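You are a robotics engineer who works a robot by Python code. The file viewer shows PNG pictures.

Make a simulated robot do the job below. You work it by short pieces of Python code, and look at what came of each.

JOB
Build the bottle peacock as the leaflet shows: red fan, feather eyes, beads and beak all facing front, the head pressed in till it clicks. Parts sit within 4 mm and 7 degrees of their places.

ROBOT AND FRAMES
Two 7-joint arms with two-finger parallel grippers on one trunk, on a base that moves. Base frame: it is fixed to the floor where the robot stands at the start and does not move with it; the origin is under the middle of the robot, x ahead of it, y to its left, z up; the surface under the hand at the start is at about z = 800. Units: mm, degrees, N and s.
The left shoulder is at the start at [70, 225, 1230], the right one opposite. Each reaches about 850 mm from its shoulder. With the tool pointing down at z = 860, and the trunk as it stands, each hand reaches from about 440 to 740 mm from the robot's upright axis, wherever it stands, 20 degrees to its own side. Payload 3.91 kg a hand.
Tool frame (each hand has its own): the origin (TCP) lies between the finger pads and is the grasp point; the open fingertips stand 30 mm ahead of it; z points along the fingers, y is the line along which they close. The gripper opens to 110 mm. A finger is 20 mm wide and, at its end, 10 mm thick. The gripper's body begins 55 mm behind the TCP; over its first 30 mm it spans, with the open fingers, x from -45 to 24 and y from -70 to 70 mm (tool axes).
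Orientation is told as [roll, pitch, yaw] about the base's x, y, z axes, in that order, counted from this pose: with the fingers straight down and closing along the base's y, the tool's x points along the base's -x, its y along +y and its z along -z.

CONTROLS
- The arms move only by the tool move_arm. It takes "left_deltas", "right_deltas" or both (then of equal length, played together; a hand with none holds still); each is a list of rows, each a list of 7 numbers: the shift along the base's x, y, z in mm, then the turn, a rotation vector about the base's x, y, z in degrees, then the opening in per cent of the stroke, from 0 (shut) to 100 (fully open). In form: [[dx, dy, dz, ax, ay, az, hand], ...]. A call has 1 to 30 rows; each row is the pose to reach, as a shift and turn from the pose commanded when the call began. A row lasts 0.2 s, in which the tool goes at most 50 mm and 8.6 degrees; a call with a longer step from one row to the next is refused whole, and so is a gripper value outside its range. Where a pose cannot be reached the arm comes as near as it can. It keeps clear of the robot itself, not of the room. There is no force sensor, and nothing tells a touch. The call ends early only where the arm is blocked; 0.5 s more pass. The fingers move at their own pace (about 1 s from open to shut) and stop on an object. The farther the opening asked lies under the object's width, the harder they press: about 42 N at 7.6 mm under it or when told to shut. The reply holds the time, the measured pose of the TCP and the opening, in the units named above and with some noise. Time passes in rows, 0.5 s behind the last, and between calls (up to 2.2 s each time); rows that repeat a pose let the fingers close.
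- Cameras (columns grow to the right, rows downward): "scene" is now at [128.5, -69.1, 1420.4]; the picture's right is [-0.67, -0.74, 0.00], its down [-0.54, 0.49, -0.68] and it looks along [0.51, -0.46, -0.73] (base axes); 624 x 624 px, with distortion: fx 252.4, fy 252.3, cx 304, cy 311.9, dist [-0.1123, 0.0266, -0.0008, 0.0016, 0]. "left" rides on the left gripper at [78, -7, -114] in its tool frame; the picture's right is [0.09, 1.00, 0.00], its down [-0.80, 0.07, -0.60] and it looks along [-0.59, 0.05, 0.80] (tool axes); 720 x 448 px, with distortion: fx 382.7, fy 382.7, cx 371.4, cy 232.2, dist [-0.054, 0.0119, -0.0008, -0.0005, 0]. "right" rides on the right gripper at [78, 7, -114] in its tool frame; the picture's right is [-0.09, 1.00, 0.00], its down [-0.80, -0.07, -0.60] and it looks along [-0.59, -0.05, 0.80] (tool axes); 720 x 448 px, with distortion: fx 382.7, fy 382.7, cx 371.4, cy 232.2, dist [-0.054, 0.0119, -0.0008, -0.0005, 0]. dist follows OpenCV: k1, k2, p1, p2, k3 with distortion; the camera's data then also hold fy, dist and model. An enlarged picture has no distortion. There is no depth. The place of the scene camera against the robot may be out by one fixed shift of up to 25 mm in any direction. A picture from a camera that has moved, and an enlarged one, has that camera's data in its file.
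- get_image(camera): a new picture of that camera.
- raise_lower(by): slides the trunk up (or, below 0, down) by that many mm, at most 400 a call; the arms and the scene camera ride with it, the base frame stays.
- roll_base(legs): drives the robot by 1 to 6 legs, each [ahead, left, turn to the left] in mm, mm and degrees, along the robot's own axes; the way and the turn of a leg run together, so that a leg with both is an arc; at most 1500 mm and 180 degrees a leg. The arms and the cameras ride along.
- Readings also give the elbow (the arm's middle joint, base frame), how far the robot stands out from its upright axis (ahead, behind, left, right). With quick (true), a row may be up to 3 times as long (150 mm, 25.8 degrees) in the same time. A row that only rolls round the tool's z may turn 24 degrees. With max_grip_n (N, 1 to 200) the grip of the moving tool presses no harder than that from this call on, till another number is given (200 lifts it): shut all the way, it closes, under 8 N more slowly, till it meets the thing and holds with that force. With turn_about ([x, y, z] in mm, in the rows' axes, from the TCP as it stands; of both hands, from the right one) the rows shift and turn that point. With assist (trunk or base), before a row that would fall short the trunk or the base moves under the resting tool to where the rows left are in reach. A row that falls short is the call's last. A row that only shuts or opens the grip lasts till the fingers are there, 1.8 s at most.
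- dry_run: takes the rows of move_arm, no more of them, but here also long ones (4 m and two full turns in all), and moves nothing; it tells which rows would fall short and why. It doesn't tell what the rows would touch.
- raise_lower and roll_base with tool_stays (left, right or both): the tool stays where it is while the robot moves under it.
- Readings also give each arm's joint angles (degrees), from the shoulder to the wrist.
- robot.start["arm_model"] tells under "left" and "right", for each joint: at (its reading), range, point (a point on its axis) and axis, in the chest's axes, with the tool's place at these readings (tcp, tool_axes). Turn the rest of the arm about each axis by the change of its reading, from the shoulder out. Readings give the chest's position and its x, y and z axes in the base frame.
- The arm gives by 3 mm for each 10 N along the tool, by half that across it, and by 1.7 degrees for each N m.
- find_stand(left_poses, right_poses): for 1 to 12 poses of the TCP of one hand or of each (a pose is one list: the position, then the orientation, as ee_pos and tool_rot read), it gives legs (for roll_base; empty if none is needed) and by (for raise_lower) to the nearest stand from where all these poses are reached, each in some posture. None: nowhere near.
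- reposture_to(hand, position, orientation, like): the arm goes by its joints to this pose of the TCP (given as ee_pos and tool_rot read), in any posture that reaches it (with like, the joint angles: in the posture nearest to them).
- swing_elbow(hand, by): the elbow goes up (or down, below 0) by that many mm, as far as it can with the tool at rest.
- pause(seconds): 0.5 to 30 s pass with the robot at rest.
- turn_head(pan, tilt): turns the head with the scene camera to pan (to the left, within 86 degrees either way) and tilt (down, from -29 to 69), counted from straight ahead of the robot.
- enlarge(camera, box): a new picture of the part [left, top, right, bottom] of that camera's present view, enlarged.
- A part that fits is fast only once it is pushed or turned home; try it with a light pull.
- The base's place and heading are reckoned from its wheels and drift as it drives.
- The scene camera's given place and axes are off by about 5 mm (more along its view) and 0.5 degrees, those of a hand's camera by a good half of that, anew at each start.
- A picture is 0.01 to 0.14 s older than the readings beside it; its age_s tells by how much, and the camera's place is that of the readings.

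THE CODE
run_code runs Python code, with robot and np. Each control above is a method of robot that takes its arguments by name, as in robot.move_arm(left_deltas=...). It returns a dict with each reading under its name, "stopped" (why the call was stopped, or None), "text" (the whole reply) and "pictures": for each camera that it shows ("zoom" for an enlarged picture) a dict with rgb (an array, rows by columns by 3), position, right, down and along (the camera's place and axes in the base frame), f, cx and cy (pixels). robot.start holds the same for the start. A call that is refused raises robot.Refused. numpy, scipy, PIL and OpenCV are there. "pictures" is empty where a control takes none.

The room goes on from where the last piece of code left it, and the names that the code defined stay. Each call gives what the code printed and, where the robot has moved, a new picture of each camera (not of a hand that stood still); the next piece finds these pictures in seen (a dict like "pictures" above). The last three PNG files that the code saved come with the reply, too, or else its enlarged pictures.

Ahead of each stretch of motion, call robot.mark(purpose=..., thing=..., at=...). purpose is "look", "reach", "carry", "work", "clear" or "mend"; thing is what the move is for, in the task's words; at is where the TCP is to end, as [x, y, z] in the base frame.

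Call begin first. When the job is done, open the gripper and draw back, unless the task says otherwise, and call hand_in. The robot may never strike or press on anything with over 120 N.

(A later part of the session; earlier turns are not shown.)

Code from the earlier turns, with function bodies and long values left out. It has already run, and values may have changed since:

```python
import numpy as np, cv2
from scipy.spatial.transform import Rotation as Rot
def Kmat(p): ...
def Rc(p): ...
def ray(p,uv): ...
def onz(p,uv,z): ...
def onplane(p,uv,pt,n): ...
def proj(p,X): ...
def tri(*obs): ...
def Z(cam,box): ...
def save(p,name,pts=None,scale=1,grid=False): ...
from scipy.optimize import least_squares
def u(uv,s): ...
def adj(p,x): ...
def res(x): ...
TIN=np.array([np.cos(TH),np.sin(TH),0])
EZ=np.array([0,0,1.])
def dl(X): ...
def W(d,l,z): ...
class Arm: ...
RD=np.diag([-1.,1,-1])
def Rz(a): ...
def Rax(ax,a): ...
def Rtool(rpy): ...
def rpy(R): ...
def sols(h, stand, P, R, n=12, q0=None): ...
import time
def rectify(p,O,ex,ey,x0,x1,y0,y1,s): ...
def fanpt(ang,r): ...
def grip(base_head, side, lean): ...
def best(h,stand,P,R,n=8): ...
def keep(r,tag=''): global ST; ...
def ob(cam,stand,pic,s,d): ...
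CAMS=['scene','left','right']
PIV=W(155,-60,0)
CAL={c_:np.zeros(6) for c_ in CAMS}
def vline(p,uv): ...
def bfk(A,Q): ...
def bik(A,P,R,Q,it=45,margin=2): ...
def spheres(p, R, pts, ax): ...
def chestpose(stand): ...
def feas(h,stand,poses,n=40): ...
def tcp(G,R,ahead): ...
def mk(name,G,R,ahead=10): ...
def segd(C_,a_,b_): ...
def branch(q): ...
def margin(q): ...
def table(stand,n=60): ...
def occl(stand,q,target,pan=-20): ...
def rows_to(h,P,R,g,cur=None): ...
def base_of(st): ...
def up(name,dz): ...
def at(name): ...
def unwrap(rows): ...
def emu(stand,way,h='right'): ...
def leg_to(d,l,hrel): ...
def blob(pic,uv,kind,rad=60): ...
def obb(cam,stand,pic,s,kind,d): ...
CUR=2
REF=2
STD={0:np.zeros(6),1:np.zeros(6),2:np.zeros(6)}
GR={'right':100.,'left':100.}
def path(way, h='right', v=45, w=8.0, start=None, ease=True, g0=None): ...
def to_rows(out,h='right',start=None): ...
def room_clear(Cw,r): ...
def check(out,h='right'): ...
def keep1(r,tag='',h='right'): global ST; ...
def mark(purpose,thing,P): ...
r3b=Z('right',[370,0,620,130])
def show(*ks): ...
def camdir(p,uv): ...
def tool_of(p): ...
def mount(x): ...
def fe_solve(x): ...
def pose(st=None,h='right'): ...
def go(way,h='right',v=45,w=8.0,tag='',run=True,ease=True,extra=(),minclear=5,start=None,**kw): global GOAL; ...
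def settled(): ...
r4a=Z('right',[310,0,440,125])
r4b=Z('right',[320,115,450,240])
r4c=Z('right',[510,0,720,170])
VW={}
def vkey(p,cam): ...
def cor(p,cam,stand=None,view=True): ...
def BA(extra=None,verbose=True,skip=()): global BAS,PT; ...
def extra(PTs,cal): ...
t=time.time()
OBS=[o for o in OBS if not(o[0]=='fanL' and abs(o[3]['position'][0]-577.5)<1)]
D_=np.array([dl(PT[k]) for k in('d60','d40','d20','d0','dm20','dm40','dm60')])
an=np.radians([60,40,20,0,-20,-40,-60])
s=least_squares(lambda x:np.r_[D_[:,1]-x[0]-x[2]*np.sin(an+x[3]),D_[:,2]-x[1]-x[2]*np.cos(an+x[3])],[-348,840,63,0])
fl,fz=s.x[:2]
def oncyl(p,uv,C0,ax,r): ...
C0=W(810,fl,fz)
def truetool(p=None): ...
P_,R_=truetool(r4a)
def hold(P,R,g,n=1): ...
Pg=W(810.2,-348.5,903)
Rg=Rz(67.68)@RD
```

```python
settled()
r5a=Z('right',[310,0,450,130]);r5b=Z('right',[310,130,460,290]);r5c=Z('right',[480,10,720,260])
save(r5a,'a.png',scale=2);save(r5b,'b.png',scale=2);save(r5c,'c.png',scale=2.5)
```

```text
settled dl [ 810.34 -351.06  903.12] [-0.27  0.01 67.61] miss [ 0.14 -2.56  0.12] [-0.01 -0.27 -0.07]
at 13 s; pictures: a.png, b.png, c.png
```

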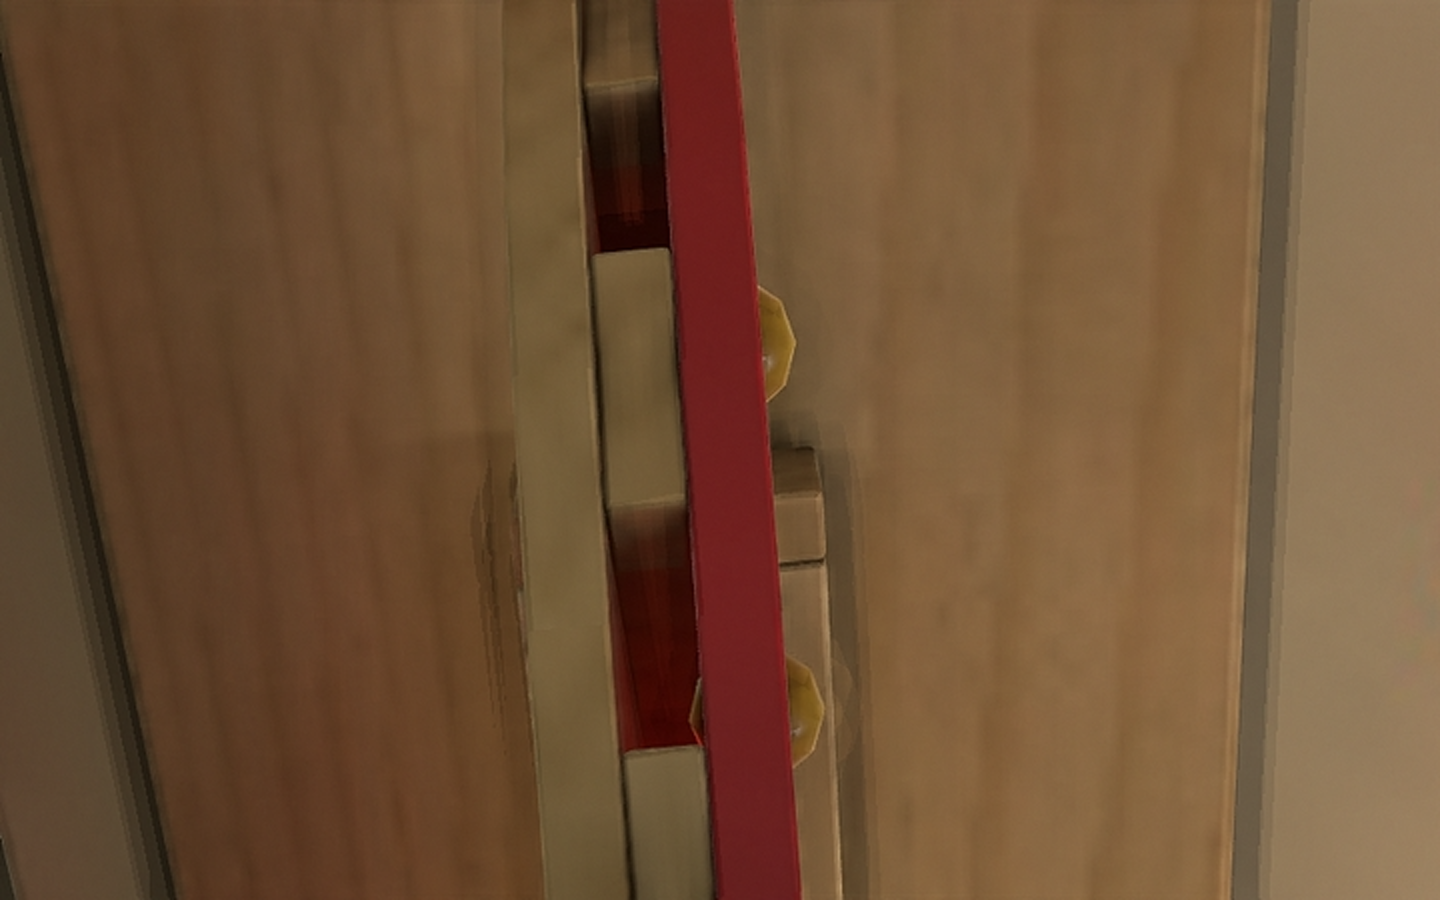

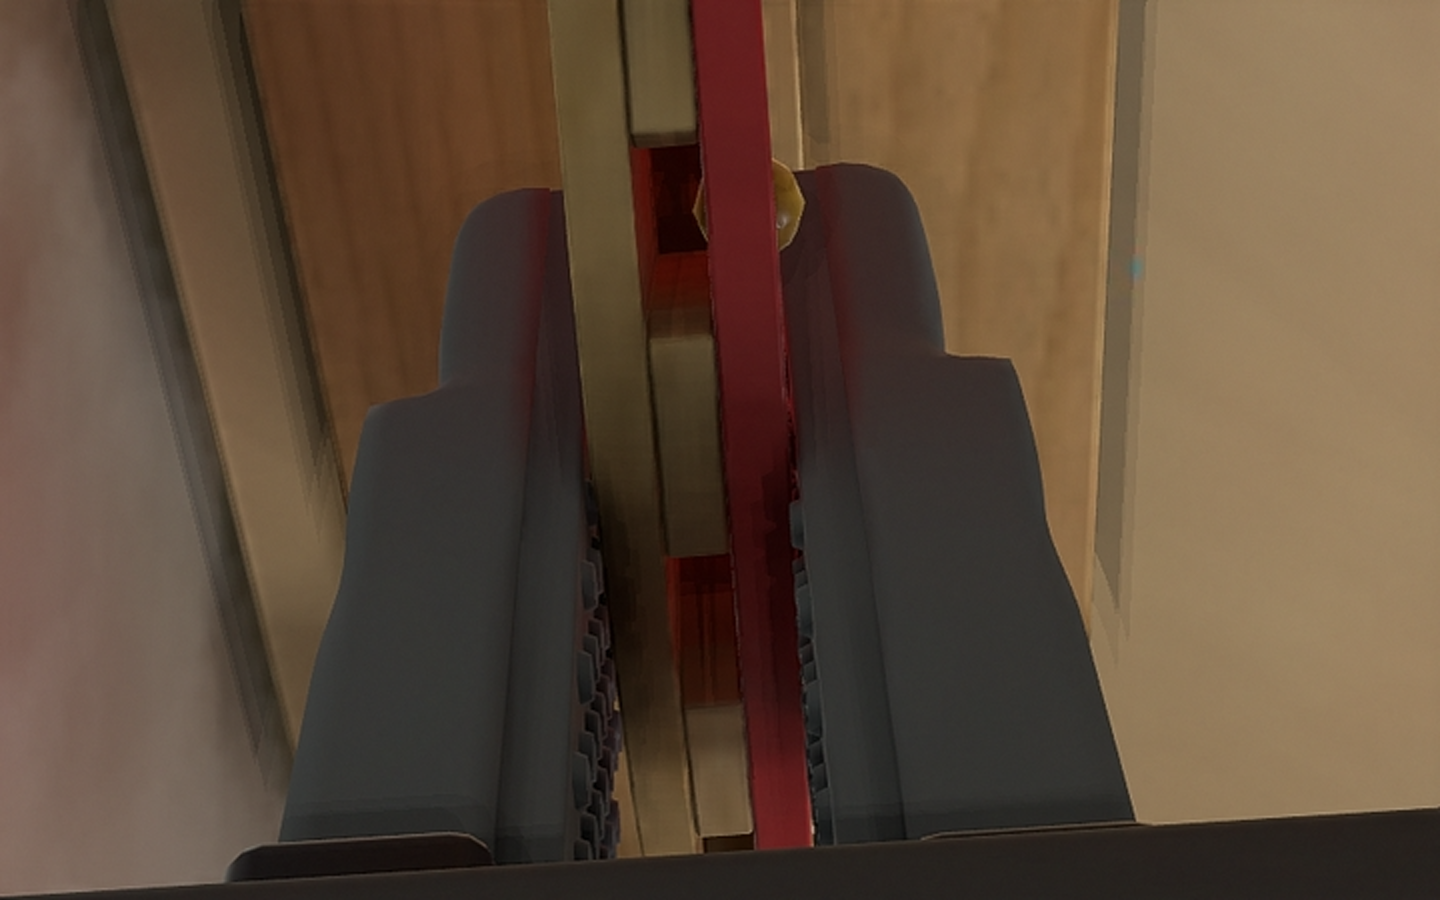

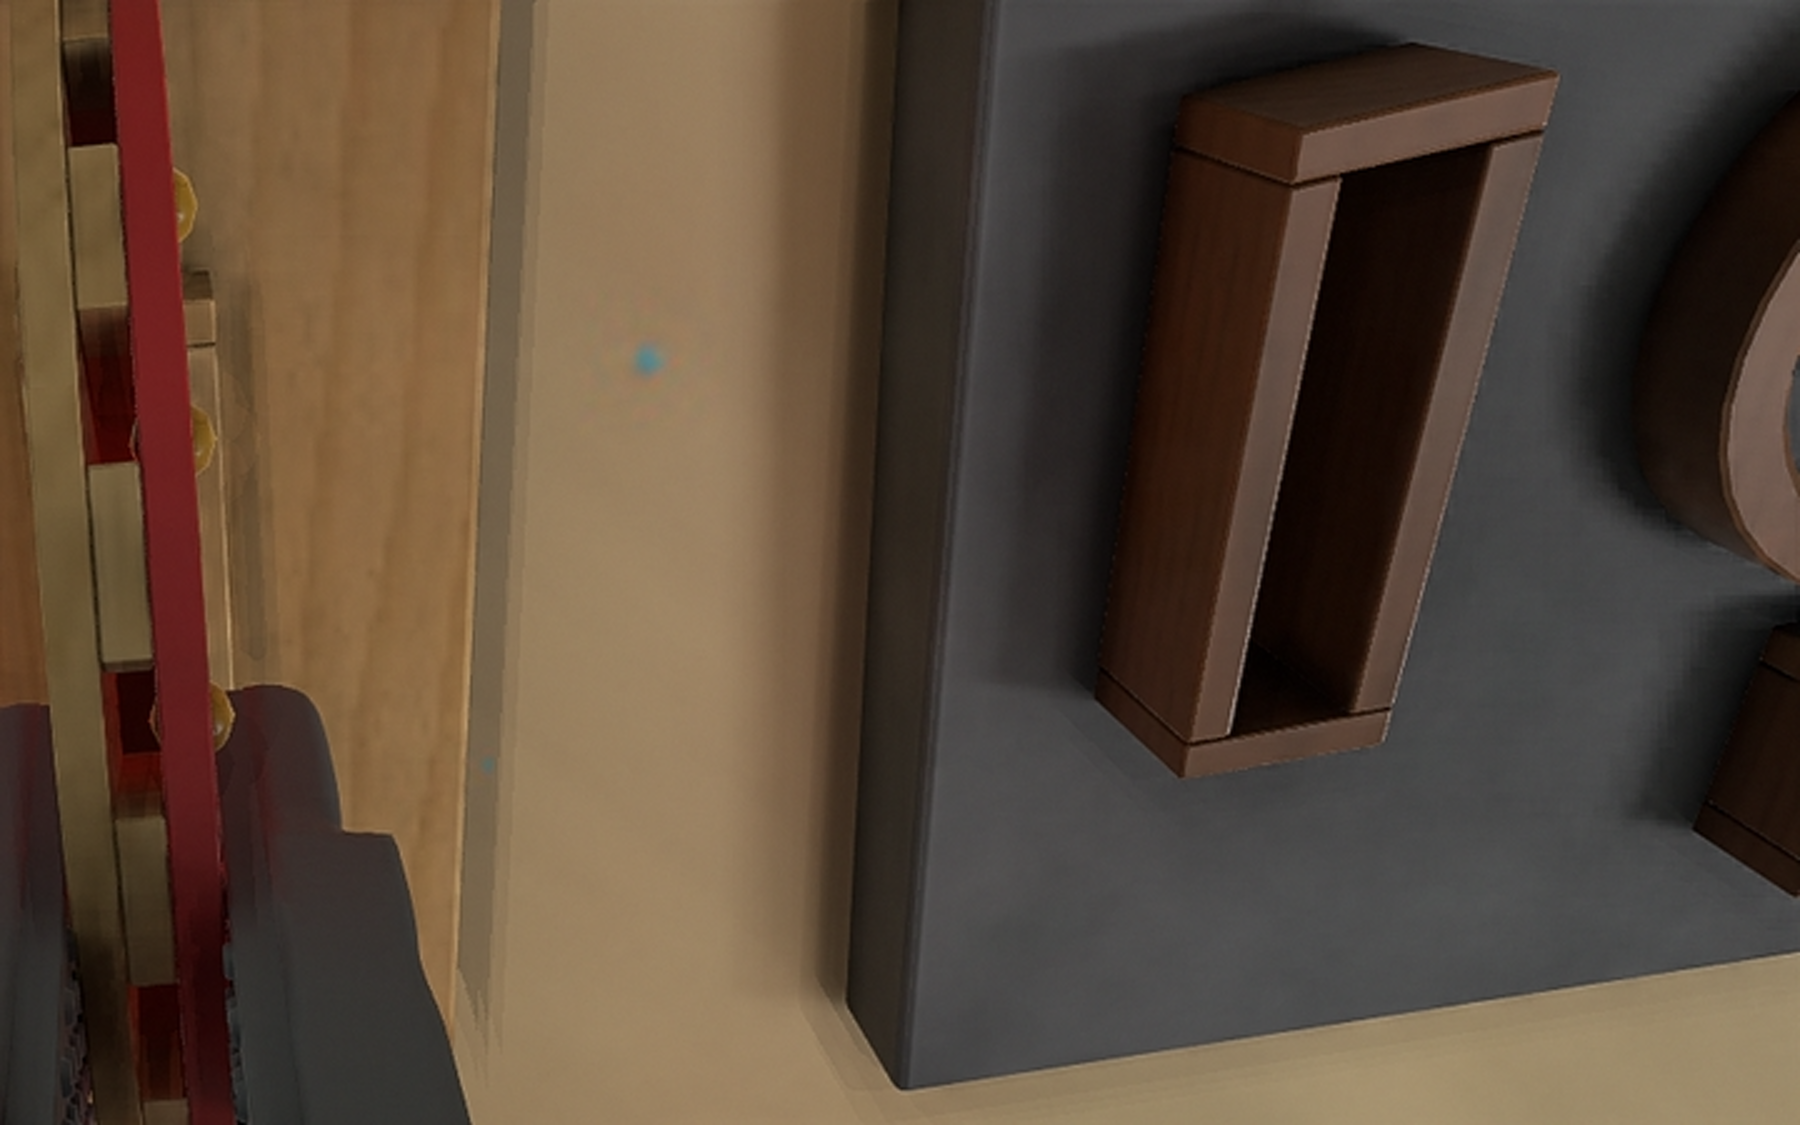

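```python
ob('right',2,r5c,2.5,dict(fsBR=(1303,133),fsFR=(1559,74),fsFL=(1384,742),fsBL=(1183,777),fiBR=(1340,178),fiFR=(1492,146),fiFL=(1351,712),fiBL=(1232,735),speck=(648,360)))
BA(extra)
for k,v in VW.items():
    if k[0]=='right':print(k[1:],v)
P4,R4=truetool(r4a);P5,R5=truetool(r5a);print(dl(P4),rpy(R4),dl(P5),rpy(R5))
def toolcam(p):
    o,R=mount(CAL['right']);q=dict(p);q['position']=o;q['right'],q['down'],q['along']=R.T;return q
HW=4.55;RS=74.6
def spacer_pts(angs): 
    a_=np.radians(angs);return np.c_[0*a_,RS*np.sin(a_),RS*np.cos(a_)]   # fan frame: x=normal(back), y=left, z=up
def fit_fan(obs,P0,R0,prior=(5,5,5,2,2,2)):
    # obs: (cam, uv, point in fan frame)
    def f(x):
        R=R0@Rot.from_rotvec(np.radians(x[3:])).as_matrix();P=P0+R0@x[:3];o=[]
        for c_,uv,X in obs:
            oo,v=ray(c_,uv);o+=list(np.cross(P+R@X-oo,v)/.12)
        return np.r_[o,x/np.array(prior)]
    s=least_squares(f,np.zeros(6),loss='soft_l1');x=s.x
    cov=np.linalg.inv(s.jac.T@s.jac)
    print('fit',x,'sd',np.sqrt(np.diag(cov)),'res',(np.linalg.norm(s.fun[:-6].reshape(-1,3),axis=1)*.12).round(2))
    return P0+R0@x[:3],R0@Rot.from_rotvec(np.radians(x[3:])).as_matrix()
o4=[(r4a,(640,91),-60+HW),(r4a,(650,283),-40-HW),(r4a,(663,469),-40+HW),(r4a,(680,709),-20-HW),(r4b,(624,80),-20+HW),(r4b,(642,307),-HW),(r4b,(659,473),HW),(r4b,(673,631),20-HW),(r4b,(685,728),20+HW),(r4b,(692,807),40-HW)]
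o5=[(r5a,(620,82),-60-HW),(r5a,(631,252),-60+HW),(r5a,(647,502),-40-HW),(r5a,(663,749),-40+HW),(r5b,(665,134),-20-HW),(r5b,(681,336),-20+HW),(r5b,(697,555),-HW),(r5b,(715,709),HW),(r5b,(723,832),20-HW)]
Fp0=W(810.2,-348.5,838.3);FR0=Rz(-22.32)
for oo in (o4,o5,o4+o5):
    Fp,FR=fit_fan([(cor(p_,'right'),u(uv,2),spacer_pts(np.array([a_]))[0]) for p_,uv,a_ in oo],Fp0,FR0);print(dl(Fp))
```

```text
{'scene': array([ 3.45, -1.71,  2.34, -0.49,  0.21,  0.34]), 'left': array([ 2.2 , -1.85, -1.47, -0.1 ,  0.29,  0.07]), 'right': array([-3.52, -0.78, -2.18,  0.27, -0.11, -0.13]), 'shift': array([ 2.62, 13.36, -3.99])} {0: array([ 2.78, -1.57, -0.08,  0.01, -0.  , -0.1 ]), 1: array([ 0.58, -0.18, -0.17,  0.01,  0.01, -0.08]), 2: array([0., 0., 0., 0., 0., 0.])} rms 0.2981824993201232
worst [('fsFL', 'scene', 1, 1.2), ('r1FR', 'right', 0, 1.0), ('rwV', 'scene', 0, 0.9), ('pBR', 'scene', 0, 0.9), ('fanL', 'scene', 0, 0.8), ('pFR', 'right', 0, 0.7)]
(np.float64(233.6), np.float64(-558.1), np.float64(1275.9)) [ 0.08 -0.2  -0.55 -0.04  0.05 -0.05]
(np.float64(270.2), np.float64(-368.8), np.float64(1275.5)) [ 0.4   0.   -0.19  0.03 -0.02 -0.01]
(np.float64(494.0), np.float64(-640.3), np.float64(1173.1)) [ 0.28  0.25  0.78  0.04 -0.01 -0.  ]
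(np.float64(519.4), np.float64(-306.8), np.float64(1275.5)) [-0.36  0.34 -0.15  0.05  0.02  0.06]
(np.float64(577.5), np.float64(-700.9), np.float64(1071.9)) [ 0.09 -0.6  -0.32 -0.07 -0.02 -0.02]
(np.float64(577.8), np.float64(-703.3), np.float64(1017.2)) [-0.38 -0.02  0.51  0.04  0.03  0.02]
[ 808.55 -349.47  957.45] [ 0.12  0.01 67.71] [ 809.88 -351.18  903.65] [-0.22 -0.01 67.63]
fit [ 0.29 -0.16 -0.69 -0.35  0.01 -0.03] sd [0.35 0.26 0.24 0.19 0.3  0.09] res [0.07 0.04 0.04 0.05 0.07 0.06 0.15 0.07 0.13 0.1 ]
[ 810.49 -348.66  837.61]
fit [ 0.37 -0.52 -0.39 -0.37 -0.56 -0.17] sd [0.44 0.24 0.27 0.24 0.34 0.18] res [0.03 0.13 0.11 0.04 0.11 0.1  0.09 0.49 0.1 ]
[ 810.57 -349.02  837.91]
fit [ 0.57 -0.38 -0.42 -0.34 -0.46 -0.34] sd [0.36 0.19 0.17 0.15 0.33 0.11] res [0.4  0.5  0.47 0.5  0.4  0.41 0.28 0.22 0.02 0.07 0.14 0.13 0.26 0.19 0.24 0.34 0.24 0.68 0.39]
[ 810.77 -348.88  837.88]
at 13 s; pictures: none, as the robot has not moved
```

```python
FanT=R5.T@(Fp*0+W(809.88,-348.7,838.1)-P5);FanRT=R5.T@Rz(-22.35);print(FanT,FanRT)
SC=np.mean([PT[k] for k in('fiFR','fiFL','fiBL','fiBR','fsFR','fsFL','fsBL','fsBR')],0)
v_=sum(PT[a_]-PT[b_] for a_,b_ in(('fiFL','fiFR'),('fiBL','fiBR'),('fsFL','fsFR'),('fsBL','fsBR'),('lwFL','rwFR'),('lwBL','rwBR')));FH=np.degrees(np.arctan2(v_[1],v_[0]))-90;print(dl(SC),FH)
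FN=Rz(FH)@np.array([1.,0,0]);FL_=Rz(FH)@np.array([0,1.,0])
def tool_for(Po,Ro,T,RT):
    R=Ro@RT.T;return Po-R@T,R
Ph,Rh=tool_for(np.r_[SC[:2],SC[2]+32+9],Rz(FH),FanT,FanRT);print(dl(Ph),rpy(Rh))
mark('carry','red fan',Ph-EZ*31)
r=go([(P5+EZ*30,R5,0),(P5+EZ*58-TIN*12,R5,0),(Ph+EZ*10+TIN*20,Rh,0),(Ph,Rh,0)],start=(P5,R5),v=30,tag='fan hover')
```

```text
[-2.47  0.25 65.55] [[-0. -1. -0.]
 [-1.  0. -0.]
 [ 0.  0. -1.]]
[ 681.41 -362.74  844.68] -14.894243433083702
[ 681.73 -365.2   951.23] [-0.22 -0.01 75.09]
7 rows ({'back': (12, 0), 'side': (187, 5), 'leaf': (171, 6), 'table': (86, 0)}, array([ 22., 130., -73., 103., -39.,  27.,  23.]), 0.0)
fan hover stopped: None t 14.6 dl [ 683.64 -366.37  952.  ] [0.1, 0.0, 75.2] gap 11.1 q [21.3, 130.6, -73.4, 103.2, -38.1, 27.2, 22.7] elbow [ 447. -321. 1396.] chest z 1229.7
   miss [ 1.91 -1.17  0.77] [-0.05  0.32  0.11]
at 15 s; pictures: scene, right
```

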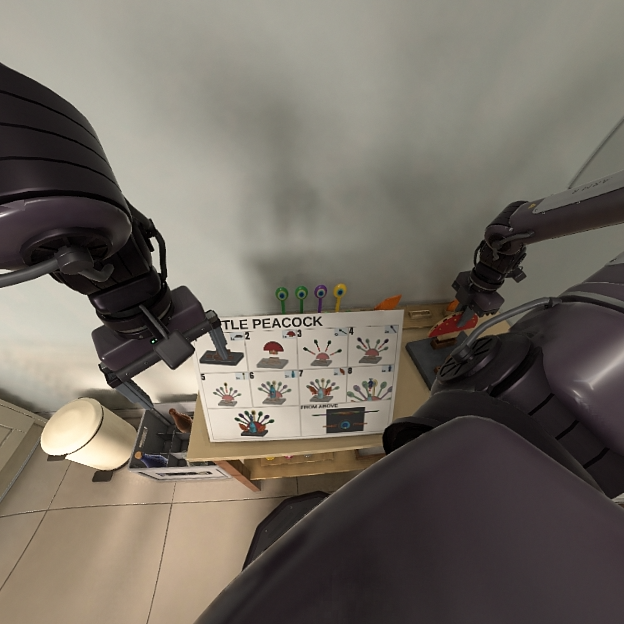

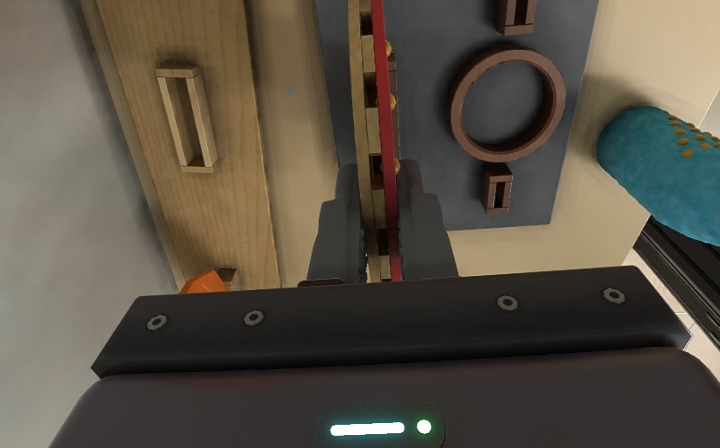

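```python
robot.mark(purpose='look',thing='red fan',at=[float(x) for x in ST['right_ee_pos']])
r=robot.turn_head(pan=-14,tilt=47);keep1(r,'head');print(r['head pan, tilt'])
settled()
r6a=Z('right',[310,0,450,130]);r6b=Z('right',[430,0,600,230]);
sp=robot.get_image(camera='scene')['pictures']['scene'];c_=proj(cor(sp,'scene'),SC+EZ*30)[0];print(c_)
s6=Z('scene',[c_[0]-52,c_[1]-52,c_[0]+52,c_[1]+52])
save(r6a,'a.png',scale=2);save(r6b,'b.png',scale=2.5);save(s6,'c.png',scale=2)
```

```text
head stopped: None t 15.9 dl [ 683.87 -366.39  952.2 ] [0.0, 0.0, 75.1] gap 11.1 q [21.3, 130.6, -73.4, 103.1, -38.1, 27.2, 22.8] elbow [ 447. -321. 1396.] chest z 1229.7
[-14.0, 47.0]
settled dl [ 684.17 -364.93  951.96] [-0.05  0.03 75.15] miss [2.44 0.27 0.73] [-0.06  0.17  0.06]
[570.32 417.81]
at 16 s; pictures: scene, a.png, b.png, c.png
```

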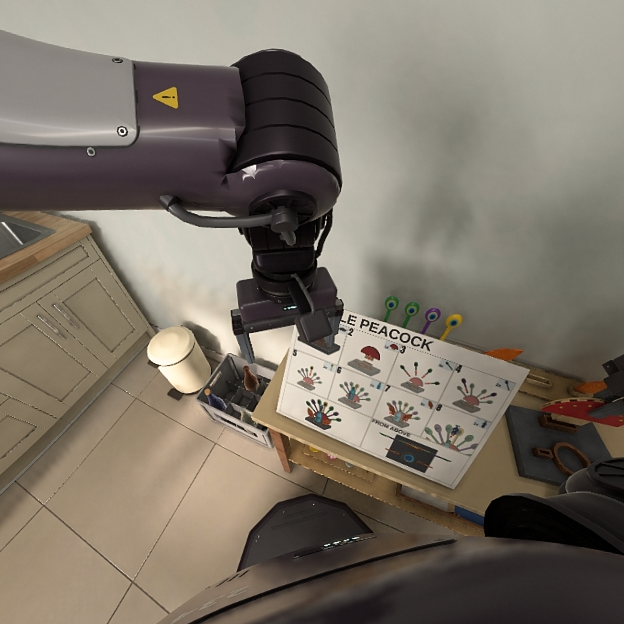

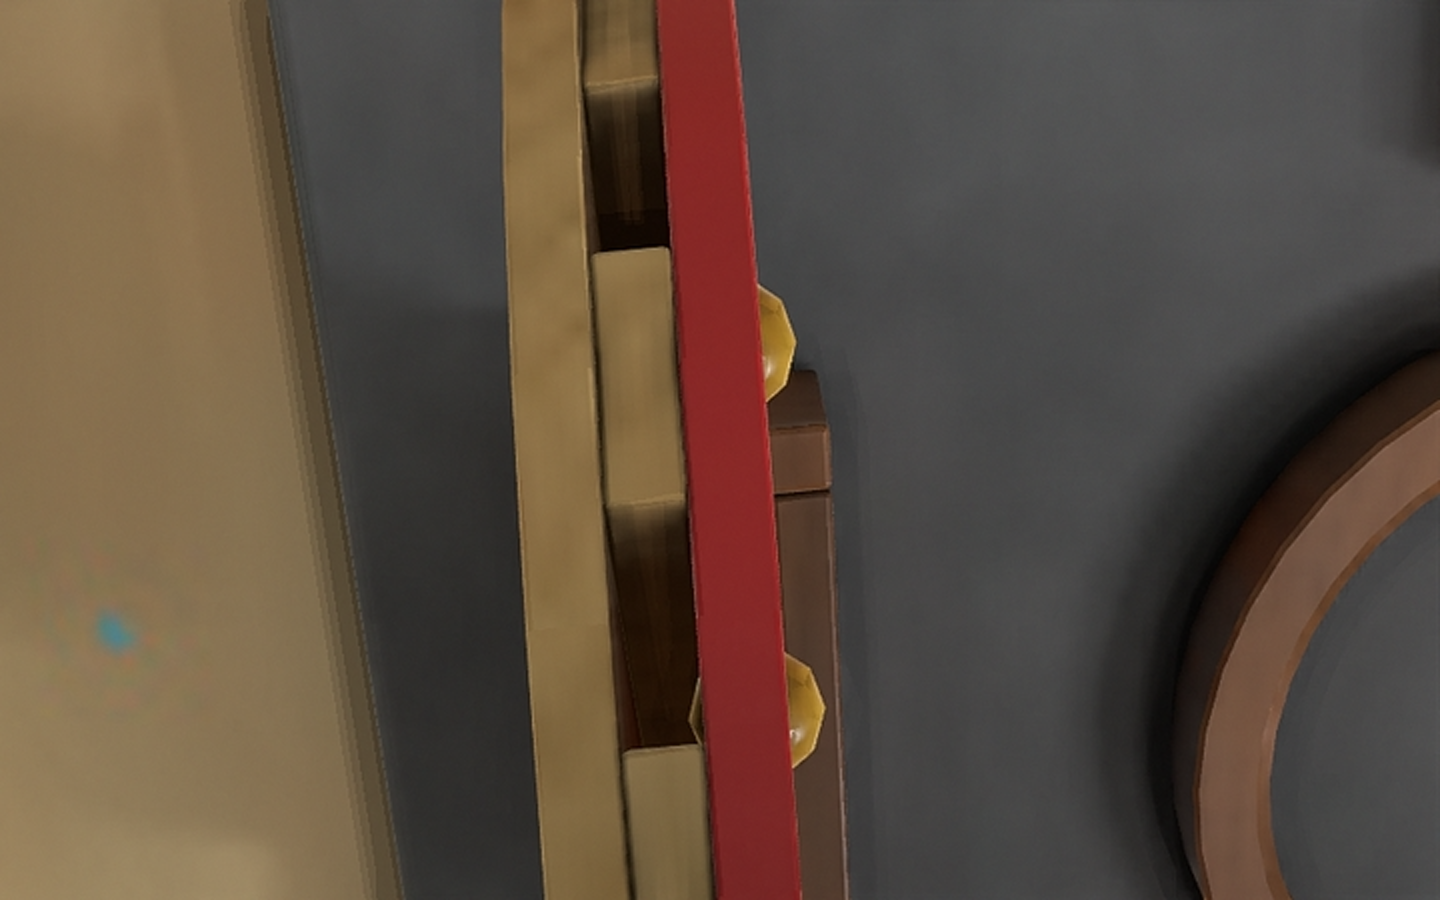

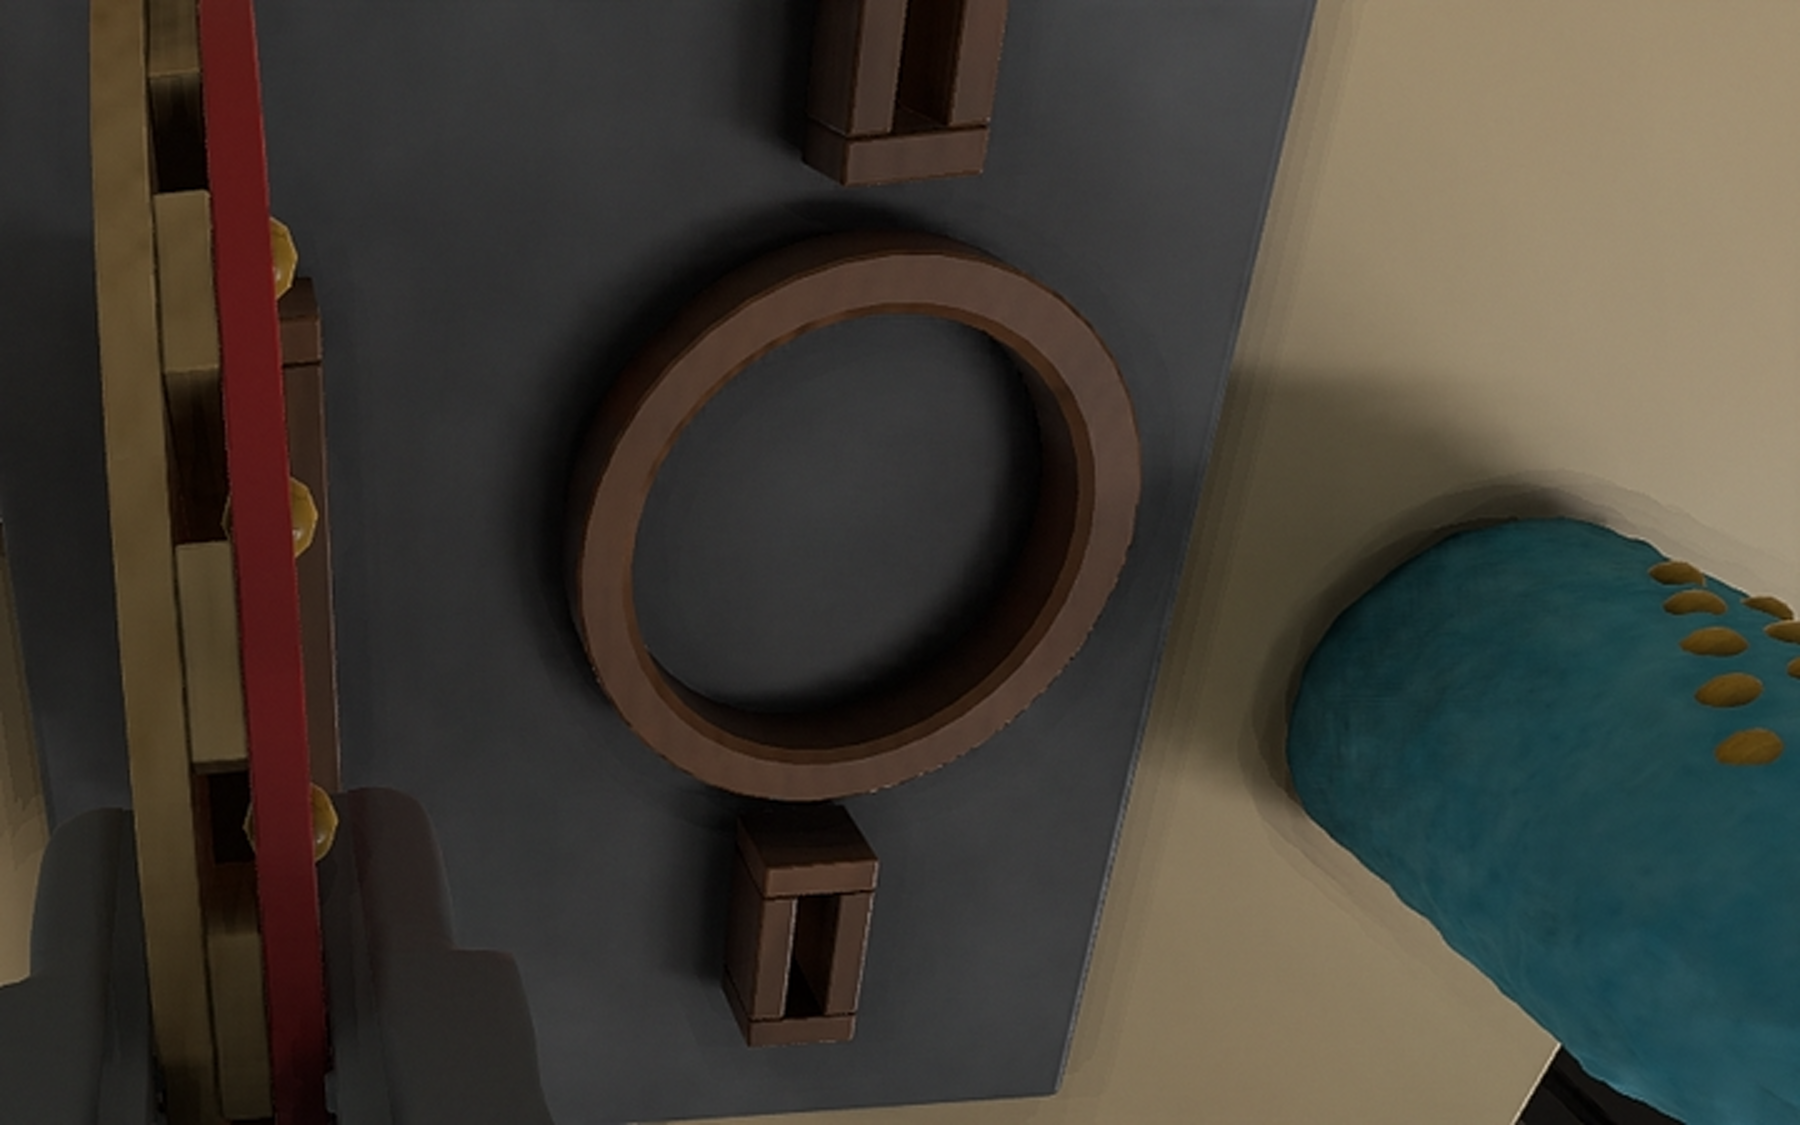

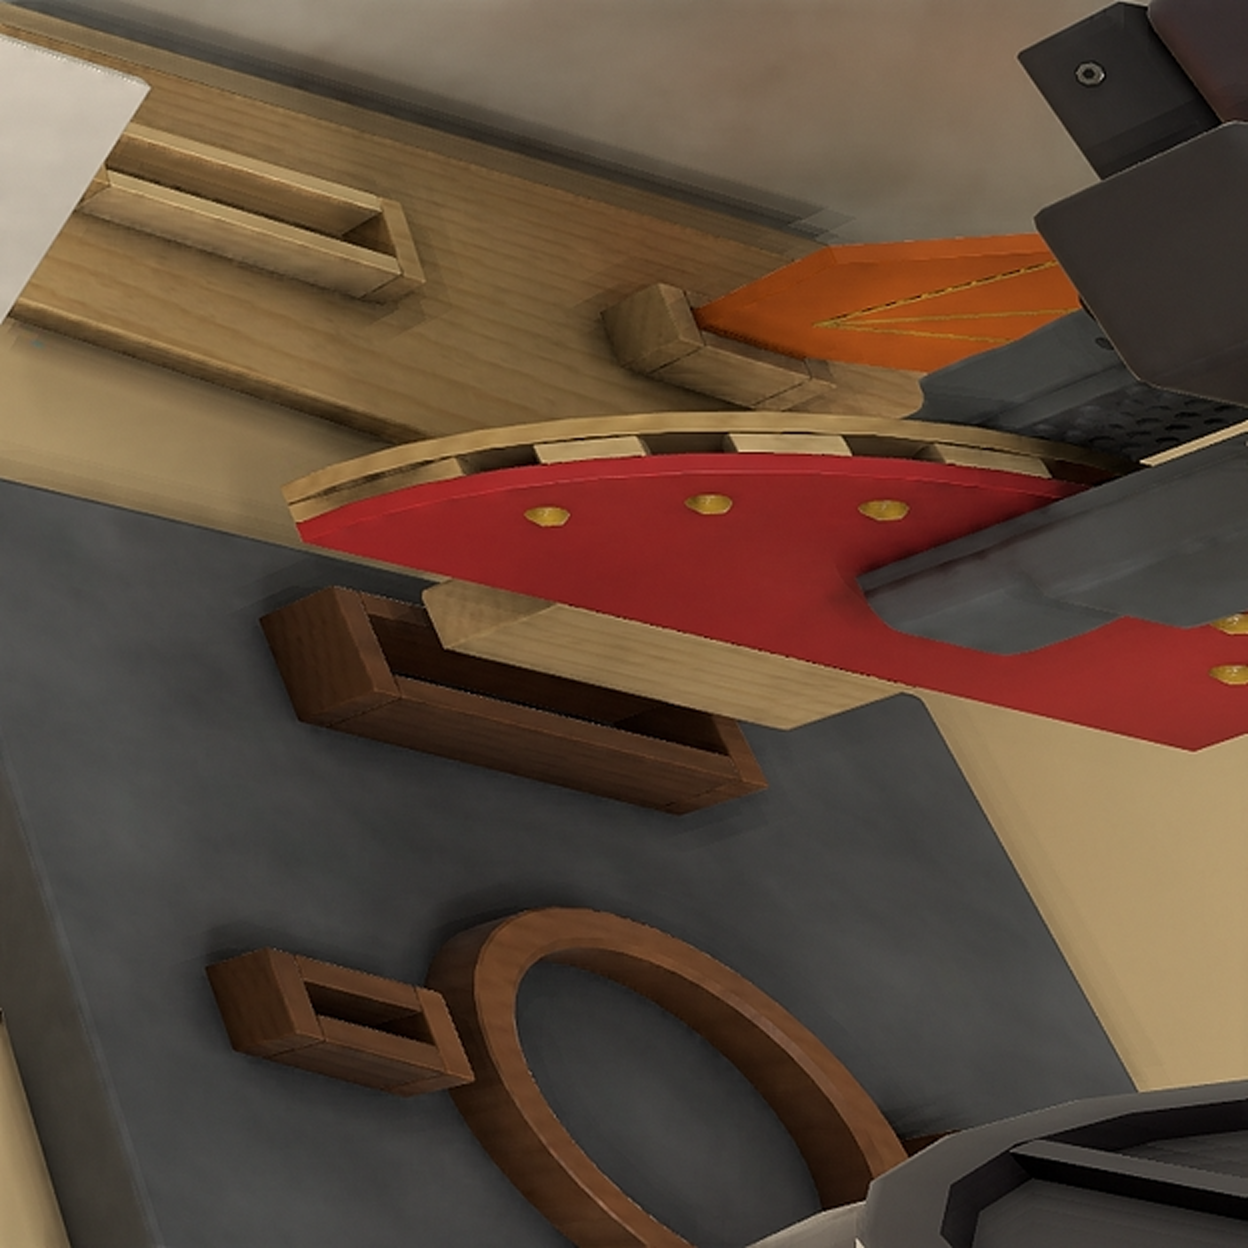

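```python
ob('right',2,r6a,2,dict(fsFR=(829,425),speck=(115,633)))
ob('right',2,r6b,2.5,dict(rwBL=(845,185),rwFL=(982,174),lwBR=(766,870),lwFR=(877,860),lwBL=(750,1046),lwFL=(853,1041)))
ob('scene',2,s6,2,dict(fsBL=(334,587),fsFL=(381,699),fsFR=(767,788),fiFL=(398,675),fiBL=(368,612),fiFR=(729,757),lwBL=(273,948),lwFL=(303,1036),lwFR=(473,1081),lwBR=(442,990),rwV=(817,325),leafTR=(150,88)))
BA(extra)
for k,v in VW.items():
    if k[0]!='left':print(k[1:],v)
def sock():
    global SC,FH,FN,FL_,FRm
    SC=np.mean([PT[k] for k in('fiFR','fiFL','fiBL','fiBR','fsFR','fsFL','fsBL','fsBR')],0)
    v_=sum(PT[a_]-PT[b_] for a_,b_ in(('fiFL','fiFR'),('fiBL','fiBR'),('fsFL','fsFR'),('fsBL','fsBR'),('lwFL','rwFR'),('lwBL','rwBR')));FH=np.degrees(np.arctan2(v_[1],v_[0]))-90
    FRm=Rz(FH);FN=FRm[:,0];FL_=FRm[:,1];print('socket',dl(SC),FH)
sock()
def sf(X): return (np.array(X)-SC)@FRm
P5,R5=truetool(r5a);P6,R6=truetool(r6a)
Fp,FR=fit_fan([(cor(p_,'right'),u(uv,2),spacer_pts(np.array([a_]))[0]) for p_,uv,a_ in o5],Fp0,FR0,prior=(5,5,5,.1,.3,.3))
FanT=R5.T@(Fp-P5);FanRT=R5.T@FR;print('in hand',FanT)
F6=P6+R6@FanT;FR6=R6@FanRT;print('tool',sf(P6),rpy(R6),'fan centre',sf(F6),np.degrees(Rot.from_matrix(FRm.T@FR6).as_rotvec()))
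s6c=cor(s6,'scene')
for n_,uv,off in [('tabFL',(444,647),-6),('tabFR',(789,729),-6),('tabBL',(422,592),6),('fanL',(303,539),-6),('fanR',(1195,751),-6),('d60',(546,516),-6.3),('d40',(708,504),-6.3),('d20',(884,509),-6.3)]:
    X=onplane(s6c,u(uv,2),F6+FR6[:,0]*off,FR6[:,0]);print(n_,sf(X),(X-F6)@FR6)
for k in('fiFR','fiFL','fiBL','fiBR'):print(k,sf(PT[k]))
show('leafTR')
```

```text
{'scene': array([ 3.46, -2.86,  3.55, -0.46,  0.24,  0.35]), 'left': array([ 1.95, -1.68, -1.14, -0.1 ,  0.26,  0.07]), 'right': array([-3.5 , -0.54, -2.03,  0.27, -0.11, -0.13]), 'shift': array([ 1.98, 14.48, -4.32])} {0: array([ 3.14, -1.73, -0.07,  0.01, -0.  , -0.08]), 1: array([ 1.19, -0.09, -0.17,  0.02,  0.01, -0.07]), 2: array([0., 0., 0., 0., 0., 0.])} rms 0.31334869089051554
worst [('fsFL', 'scene', 2, 1.3), ('fsFL', 'scene', 1, 1.2), ('r1FR', 'right', 0, 1.0), ('rwV', 'scene', 0, 1.0), ('pBR', 'scene', 0, 0.9), ('fanL', 'scene', 0, 0.8)]
(np.float64(233.6), np.float64(-558.1), np.float64(1275.9)) [ 0.01 -0.23 -0.56 -0.04  0.06 -0.05]
(np.float64(270.2), np.float64(-368.8), np.float64(1275.5)) [ 0.43 -0.   -0.18  0.02 -0.02 -0.02]
(np.float64(494.0), np.float64(-640.3), np.float64(1173.1)) [ 0.48  0.28  0.73  0.04 -0.04 -0.  ]
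(np.float64(519.4), np.float64(-306.8), np.float64(1275.5)) [-0.2   0.25 -0.16  0.04  0.01  0.05]
(np.float64(577.5), np.float64(-700.9), np.float64(1071.9)) [ 0.19 -0.51 -0.34 -0.06 -0.04 -0.03]
(np.float64(128.5), np.float64(-69.1), np.float64(1420.4)) [-0.25  0.08 -0.05  0.01  0.    0.01]
(np.float64(216.3), np.float64(-227.6), np.float64(1420.3)) [-0.01  0.03  0.32  0.01  0.01  0.01]
(np.float64(304.5), np.float64(-53.0), np.float64(1420.4)) [ 0.19 -0.26 -0.4  -0.02  0.   -0.02]
(np.float64(577.8), np.float64(-703.3), np.float64(1017.2)) [-0.22  0.07  0.6   0.05  0.02  0.01]
(np.float64(465.7), np.float64(-672.1), np.float64(1066.1)) [-0.59 -0.07  0.01 -0.02  0.06  0.04]
(np.float64(314.4), np.float64(-8.4), np.float64(1419.2)) [ 0.07  0.17  0.11  0.02  0.   -0.02]
socket [ 681.82 -362.44  845.18] -14.895333105900264
fit [ 0.05  0.23 -0.03 -0.04 -0.24 -0.  ] sd [0.34 0.16 0.28 0.11 0.26 0.14] res [0.14 0.09 0.09 0.03 0.17 0.08 0.08 0.41 0.28]
in hand [-2.71  0.01 65.5 ]
tool [  1.28  -3.08 106.73] [ 0.    0.07 75.19] fan centre [ 1.26 -0.45 41.23] [-0.13 -0.    0.13]
tabFL [-4.8  30.23 13.86] [ -6.    30.75 -27.31]
tabFR [ -4.66 -30.68  14.1 ] [ -6.   -30.15 -27.2 ]
tabBL [ 7.2  29.18 13.14] [  6.    29.67 -28.03]
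fanL [-4.91 75.52 43.36] [-6.   75.98  2.31]
fanR [ -4.56 -75.36  42.44] [ -6.   -74.91   1.03]
d60 [-5.16 54.3  73.02] [-6.3  54.69 31.91]
d40 [-5.13 40.2  89.78] [-6.3  40.55 48.64]
d20 [ -5.09  21.35 101.12] [-6.3  21.67 59.93]
fiFR [ -6.51 -30.24   0.02]
fiFL [-6.51 30.31  0.11]
fiBL [ 6.55 30.47 -0.05]
fiBR [  6.68 -30.27  -0.01]
leafTR [ 616.25 -146.79 1062.32]
at 16 s; pictures: none, as the robot has not moved
```

```python
CM=[]
def nudge(dv,rot=(0,0,0),n=1,g=None,tag='',about=None,**kw):
    dv=np.array(dv,float);rot=np.array(rot,float);g=GR['right'] if g is None else g
    rows=[[*map(float,dv*(i+1)/n),*map(float,rot*(i+1)/n),float(g)] for i in range(n)]
    P0,R0=pose();q0=np.array(ST['right_joint angles'])
    if about is not None: kw['turn_about']=[float(x) for x in about]
    r=robot.move_arm(right_deltas=rows,**kw);GR['right']=g;keep1(r,tag);P1,R1=pose()
    print('   asked',dv@FRm,rot@FRm,'got',(P1-P0)@FRm,np.degrees(Rot.from_matrix(R1@R0.T).as_rotvec())@FRm,'dq',np.array(r['right_joint angles'])-q0)
    return r
r=nudge(FRm@[-0.8,0.3,-7],tag='fan down1')
```

```text
fan down1 stopped: None t 16.5 dl [ 682.92 -366.45  944.8 ] [-0.1, 0.0, 75.1] gap 11.1 q [21.4, 129.9, -74.1, 103.1, -37.5, 26.5, 22.8] elbow [ 450. -319. 1397.] chest z 1229.7
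   asked [-0.8  0.3 -7. ] [0. 0. 0.] got [-1.06 -0.89 -7.97] [-0.05  0.01  0.01] dq [ 0.1 -0.7 -0.7  0.   0.6 -0.7  0. ]
at 16 s; pictures: scene, right
```

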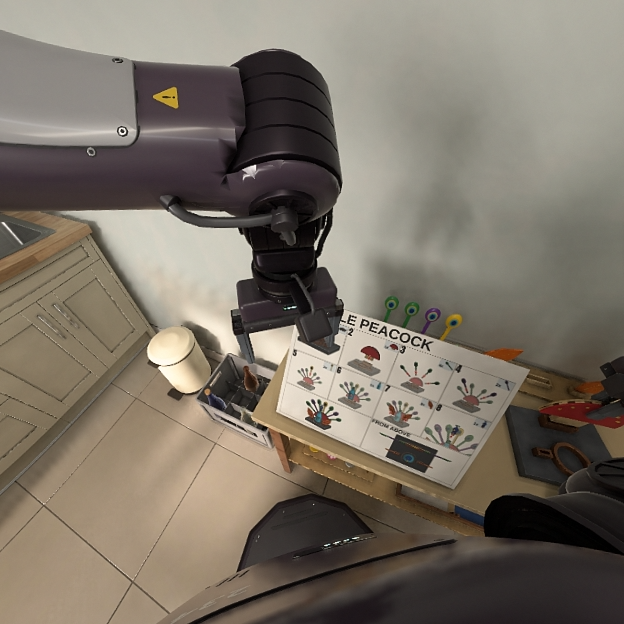

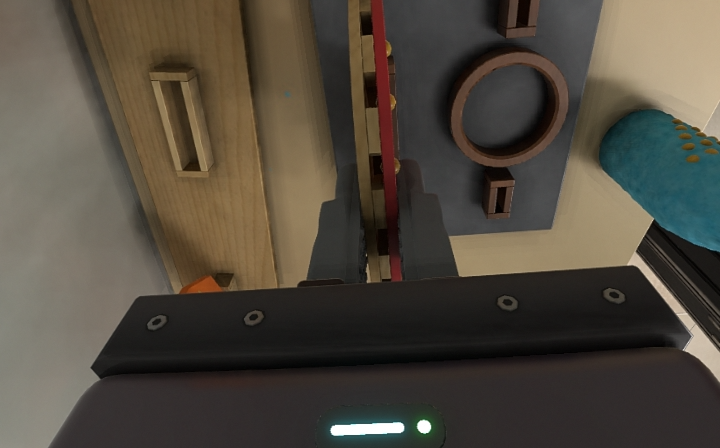

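```python
def inpic(p,X,m=25):
    uv=proj(p,X)[0];H_,W_=p['rgb'].shape[:2];return m<uv[0]<W_-m and m<uv[1]<H_-m and (np.array(X)-p['position'])@p['along']>0
def patch(p,X,half,s,ex=None,ey=None):
    ex=FN if ex is None else ex;ey=FL_ if ey is None else ey
    g=rectify(p,np.array(X),ex,ey,-half,half+1e-6,-half-1e-6,half,s)
    return cv2.cvtColor(g,cv2.COLOR_RGB2GRAY).astype(np.float32)
def match(pr,pn,X,half=3.0,search=3.0,s=8,ex=None,ey=None):
    ex=FN if ex is None else ex;ey=FL_ if ey is None else ey
    def hp(a_): a_=np.log(a_+8);return cv2.GaussianBlur(a_,(0,0),1.0)-cv2.GaussianBlur(a_,(0,0),8)
    big=hp(patch(pn,X,half+search+2,s,ex,ey))[2*s:-2*s,2*s:-2*s];t=hp(patch(pr,X,half+2,s,ex,ey))[2*s:-2*s,2*s:-2*s]
    m=cv2.matchTemplate(big,t,cv2.TM_CCOEFF_NORMED);_,mx,_,(x,y)=cv2.minMaxLoc(m)
    if not(0<x<m.shape[1]-1 and 0<y<m.shape[0]-1):return None,0
    dx=(m[y,x-1]-m[y,x+1])/(2*(m[y,x-1]-2*m[y,x]+m[y,x+1]));dy=(m[y-1,x]-m[y+1,x])/(2*(m[y-1,x]-2*m[y,x]+m[y+1,x]))
    c0=(m.shape[0]-1)/2
    return proj(pn,np.array(X)+ex*(x+dx-c0)/s-ey*(y+dy-c0)/s)[0],mx
def zoom_at(cam,X,w=120,full=None):
    full=full or robot.get_image(camera=cam)['pictures'][cam];H_,W_=full['rgb'].shape[:2];uv=proj(cor(full,cam),X)[0];h_=w*H_/W_
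    x0=np.clip(uv[0]-w/2,0,W_-w);y0=np.clip(uv[1]-h_/2,0,H_-h_);return Z(cam,[x0,y0,x0+w,y0+h_])
REFS=[]   # (pic, stand, names)
def addref(pic,names): REFS.append((pic,CUR,names))
addref(r6a,['fsFR','speck']);addref(r6b,['rwBL','rwFL','lwBR','lwFR','lwBL','lwFL'])
addref(r4c,['fsBR','fsFR','fsFL','fsBL','lwBR','lwFR','lwFL','lwBL']);addref(r4a,['speck']);addref(r3b,['fsBL','fsFL','lwBL','lwFL','lwBR'])
addref(r5c,['speck'])
def pnp(pics_uv_X,full,cam='right',sig=(1.0,.15),verbose=True):
    key=vkey(full,cam);VW.pop(key,None)
    base=[(ray(cor(p,cam),uv),X) for p,uv,X in pics_uv_X]
    def f(x):
        R=Rot.from_rotvec(np.radians(x[3:])).as_matrix();o=[]
        for (oo,v),X in base:
            D=X-oo-x[:3];o+=list(np.cross(D,R@v)/np.linalg.norm(D)/0.0005)
        return np.r_[o,x[:3]/sig[0],x[3:]/sig[1]]
    s=least_squares(f,np.zeros(6),loss='soft_l1');VW[key]=s.x
    if verbose:print('pnp',s.x[:3]@FRm,s.x[3:]@FRm,'res(mrad)',(np.linalg.norm(s.fun[:-6].reshape(-1,3),axis=1)*.5).round(2))
def localize(names=None,minscore=.6,verbose=True,sig=(1.0,.15),search=3.0):
    full=robot.get_image(camera='right')['pictures']['right'];VW.pop(vkey(full,'right'),None);fc=cor(full,'right');L=[];used=[]
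    allnames=names or sorted(set(n_ for r_ in REFS for n_ in r_[2]))
    for k in allnames:
        X=PT[k]
        if not inpic(fc,X,6):continue
        Xt=(X-fc['position'])@Rc(fc)
        if proj(fc,X)[0][1]>275:continue
        cand=[cor(r_[0],'right',r_[1]) for r_ in REFS if k in r_[2]]
        if not cand:continue
        un=lambda v:v/np.linalg.norm(v)
        pr=max(cand,key=lambda p:un(p['position']-X)@un(fc['position']-X))
        z_=zoom_at('right',X,full=full);uv,sc_=match(pr,cor(z_,'right'),X,search=search)
        if sc_>minscore:L.append((z_,uv,X));used.append((k,round(sc_,2)))
    if verbose:print(used)
    if L:pnp(L,full,verbose=verbose,sig=sig)
    return truetool(full)
P7,R7=localize();F7=P7+R7@FanT;print('tab bottom',sf(P7+R7@(FanT+FanRT@[0,0,-30])),np.degrees(Rot.from_matrix(FRm.T@R7@FanRT).as_rotvec()))
s7=zoom_at('scene',SC+EZ*5,w=70);save(s7,'a.png',scale=2)
```

```text
[('fsFR', 0.9), ('lwBL', 0.92), ('lwBR', 0.88), ('lwFL', 0.74), ('lwFR', 0.95), ('rwBL', 0.81), ('rwFL', 0.78), ('speck', 0.75)]
pnp [-0.89  0.26  1.15] [ 0.02 -0.01  0.02] res(mrad) [0.12 0.27 0.33 0.3  0.08 0.53 0.29 0.2 ]
tab bottom [ 0.11 -0.79  4.49] [-0.12 -0.06  0.12]
at 16 s; pictures: a.png
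```

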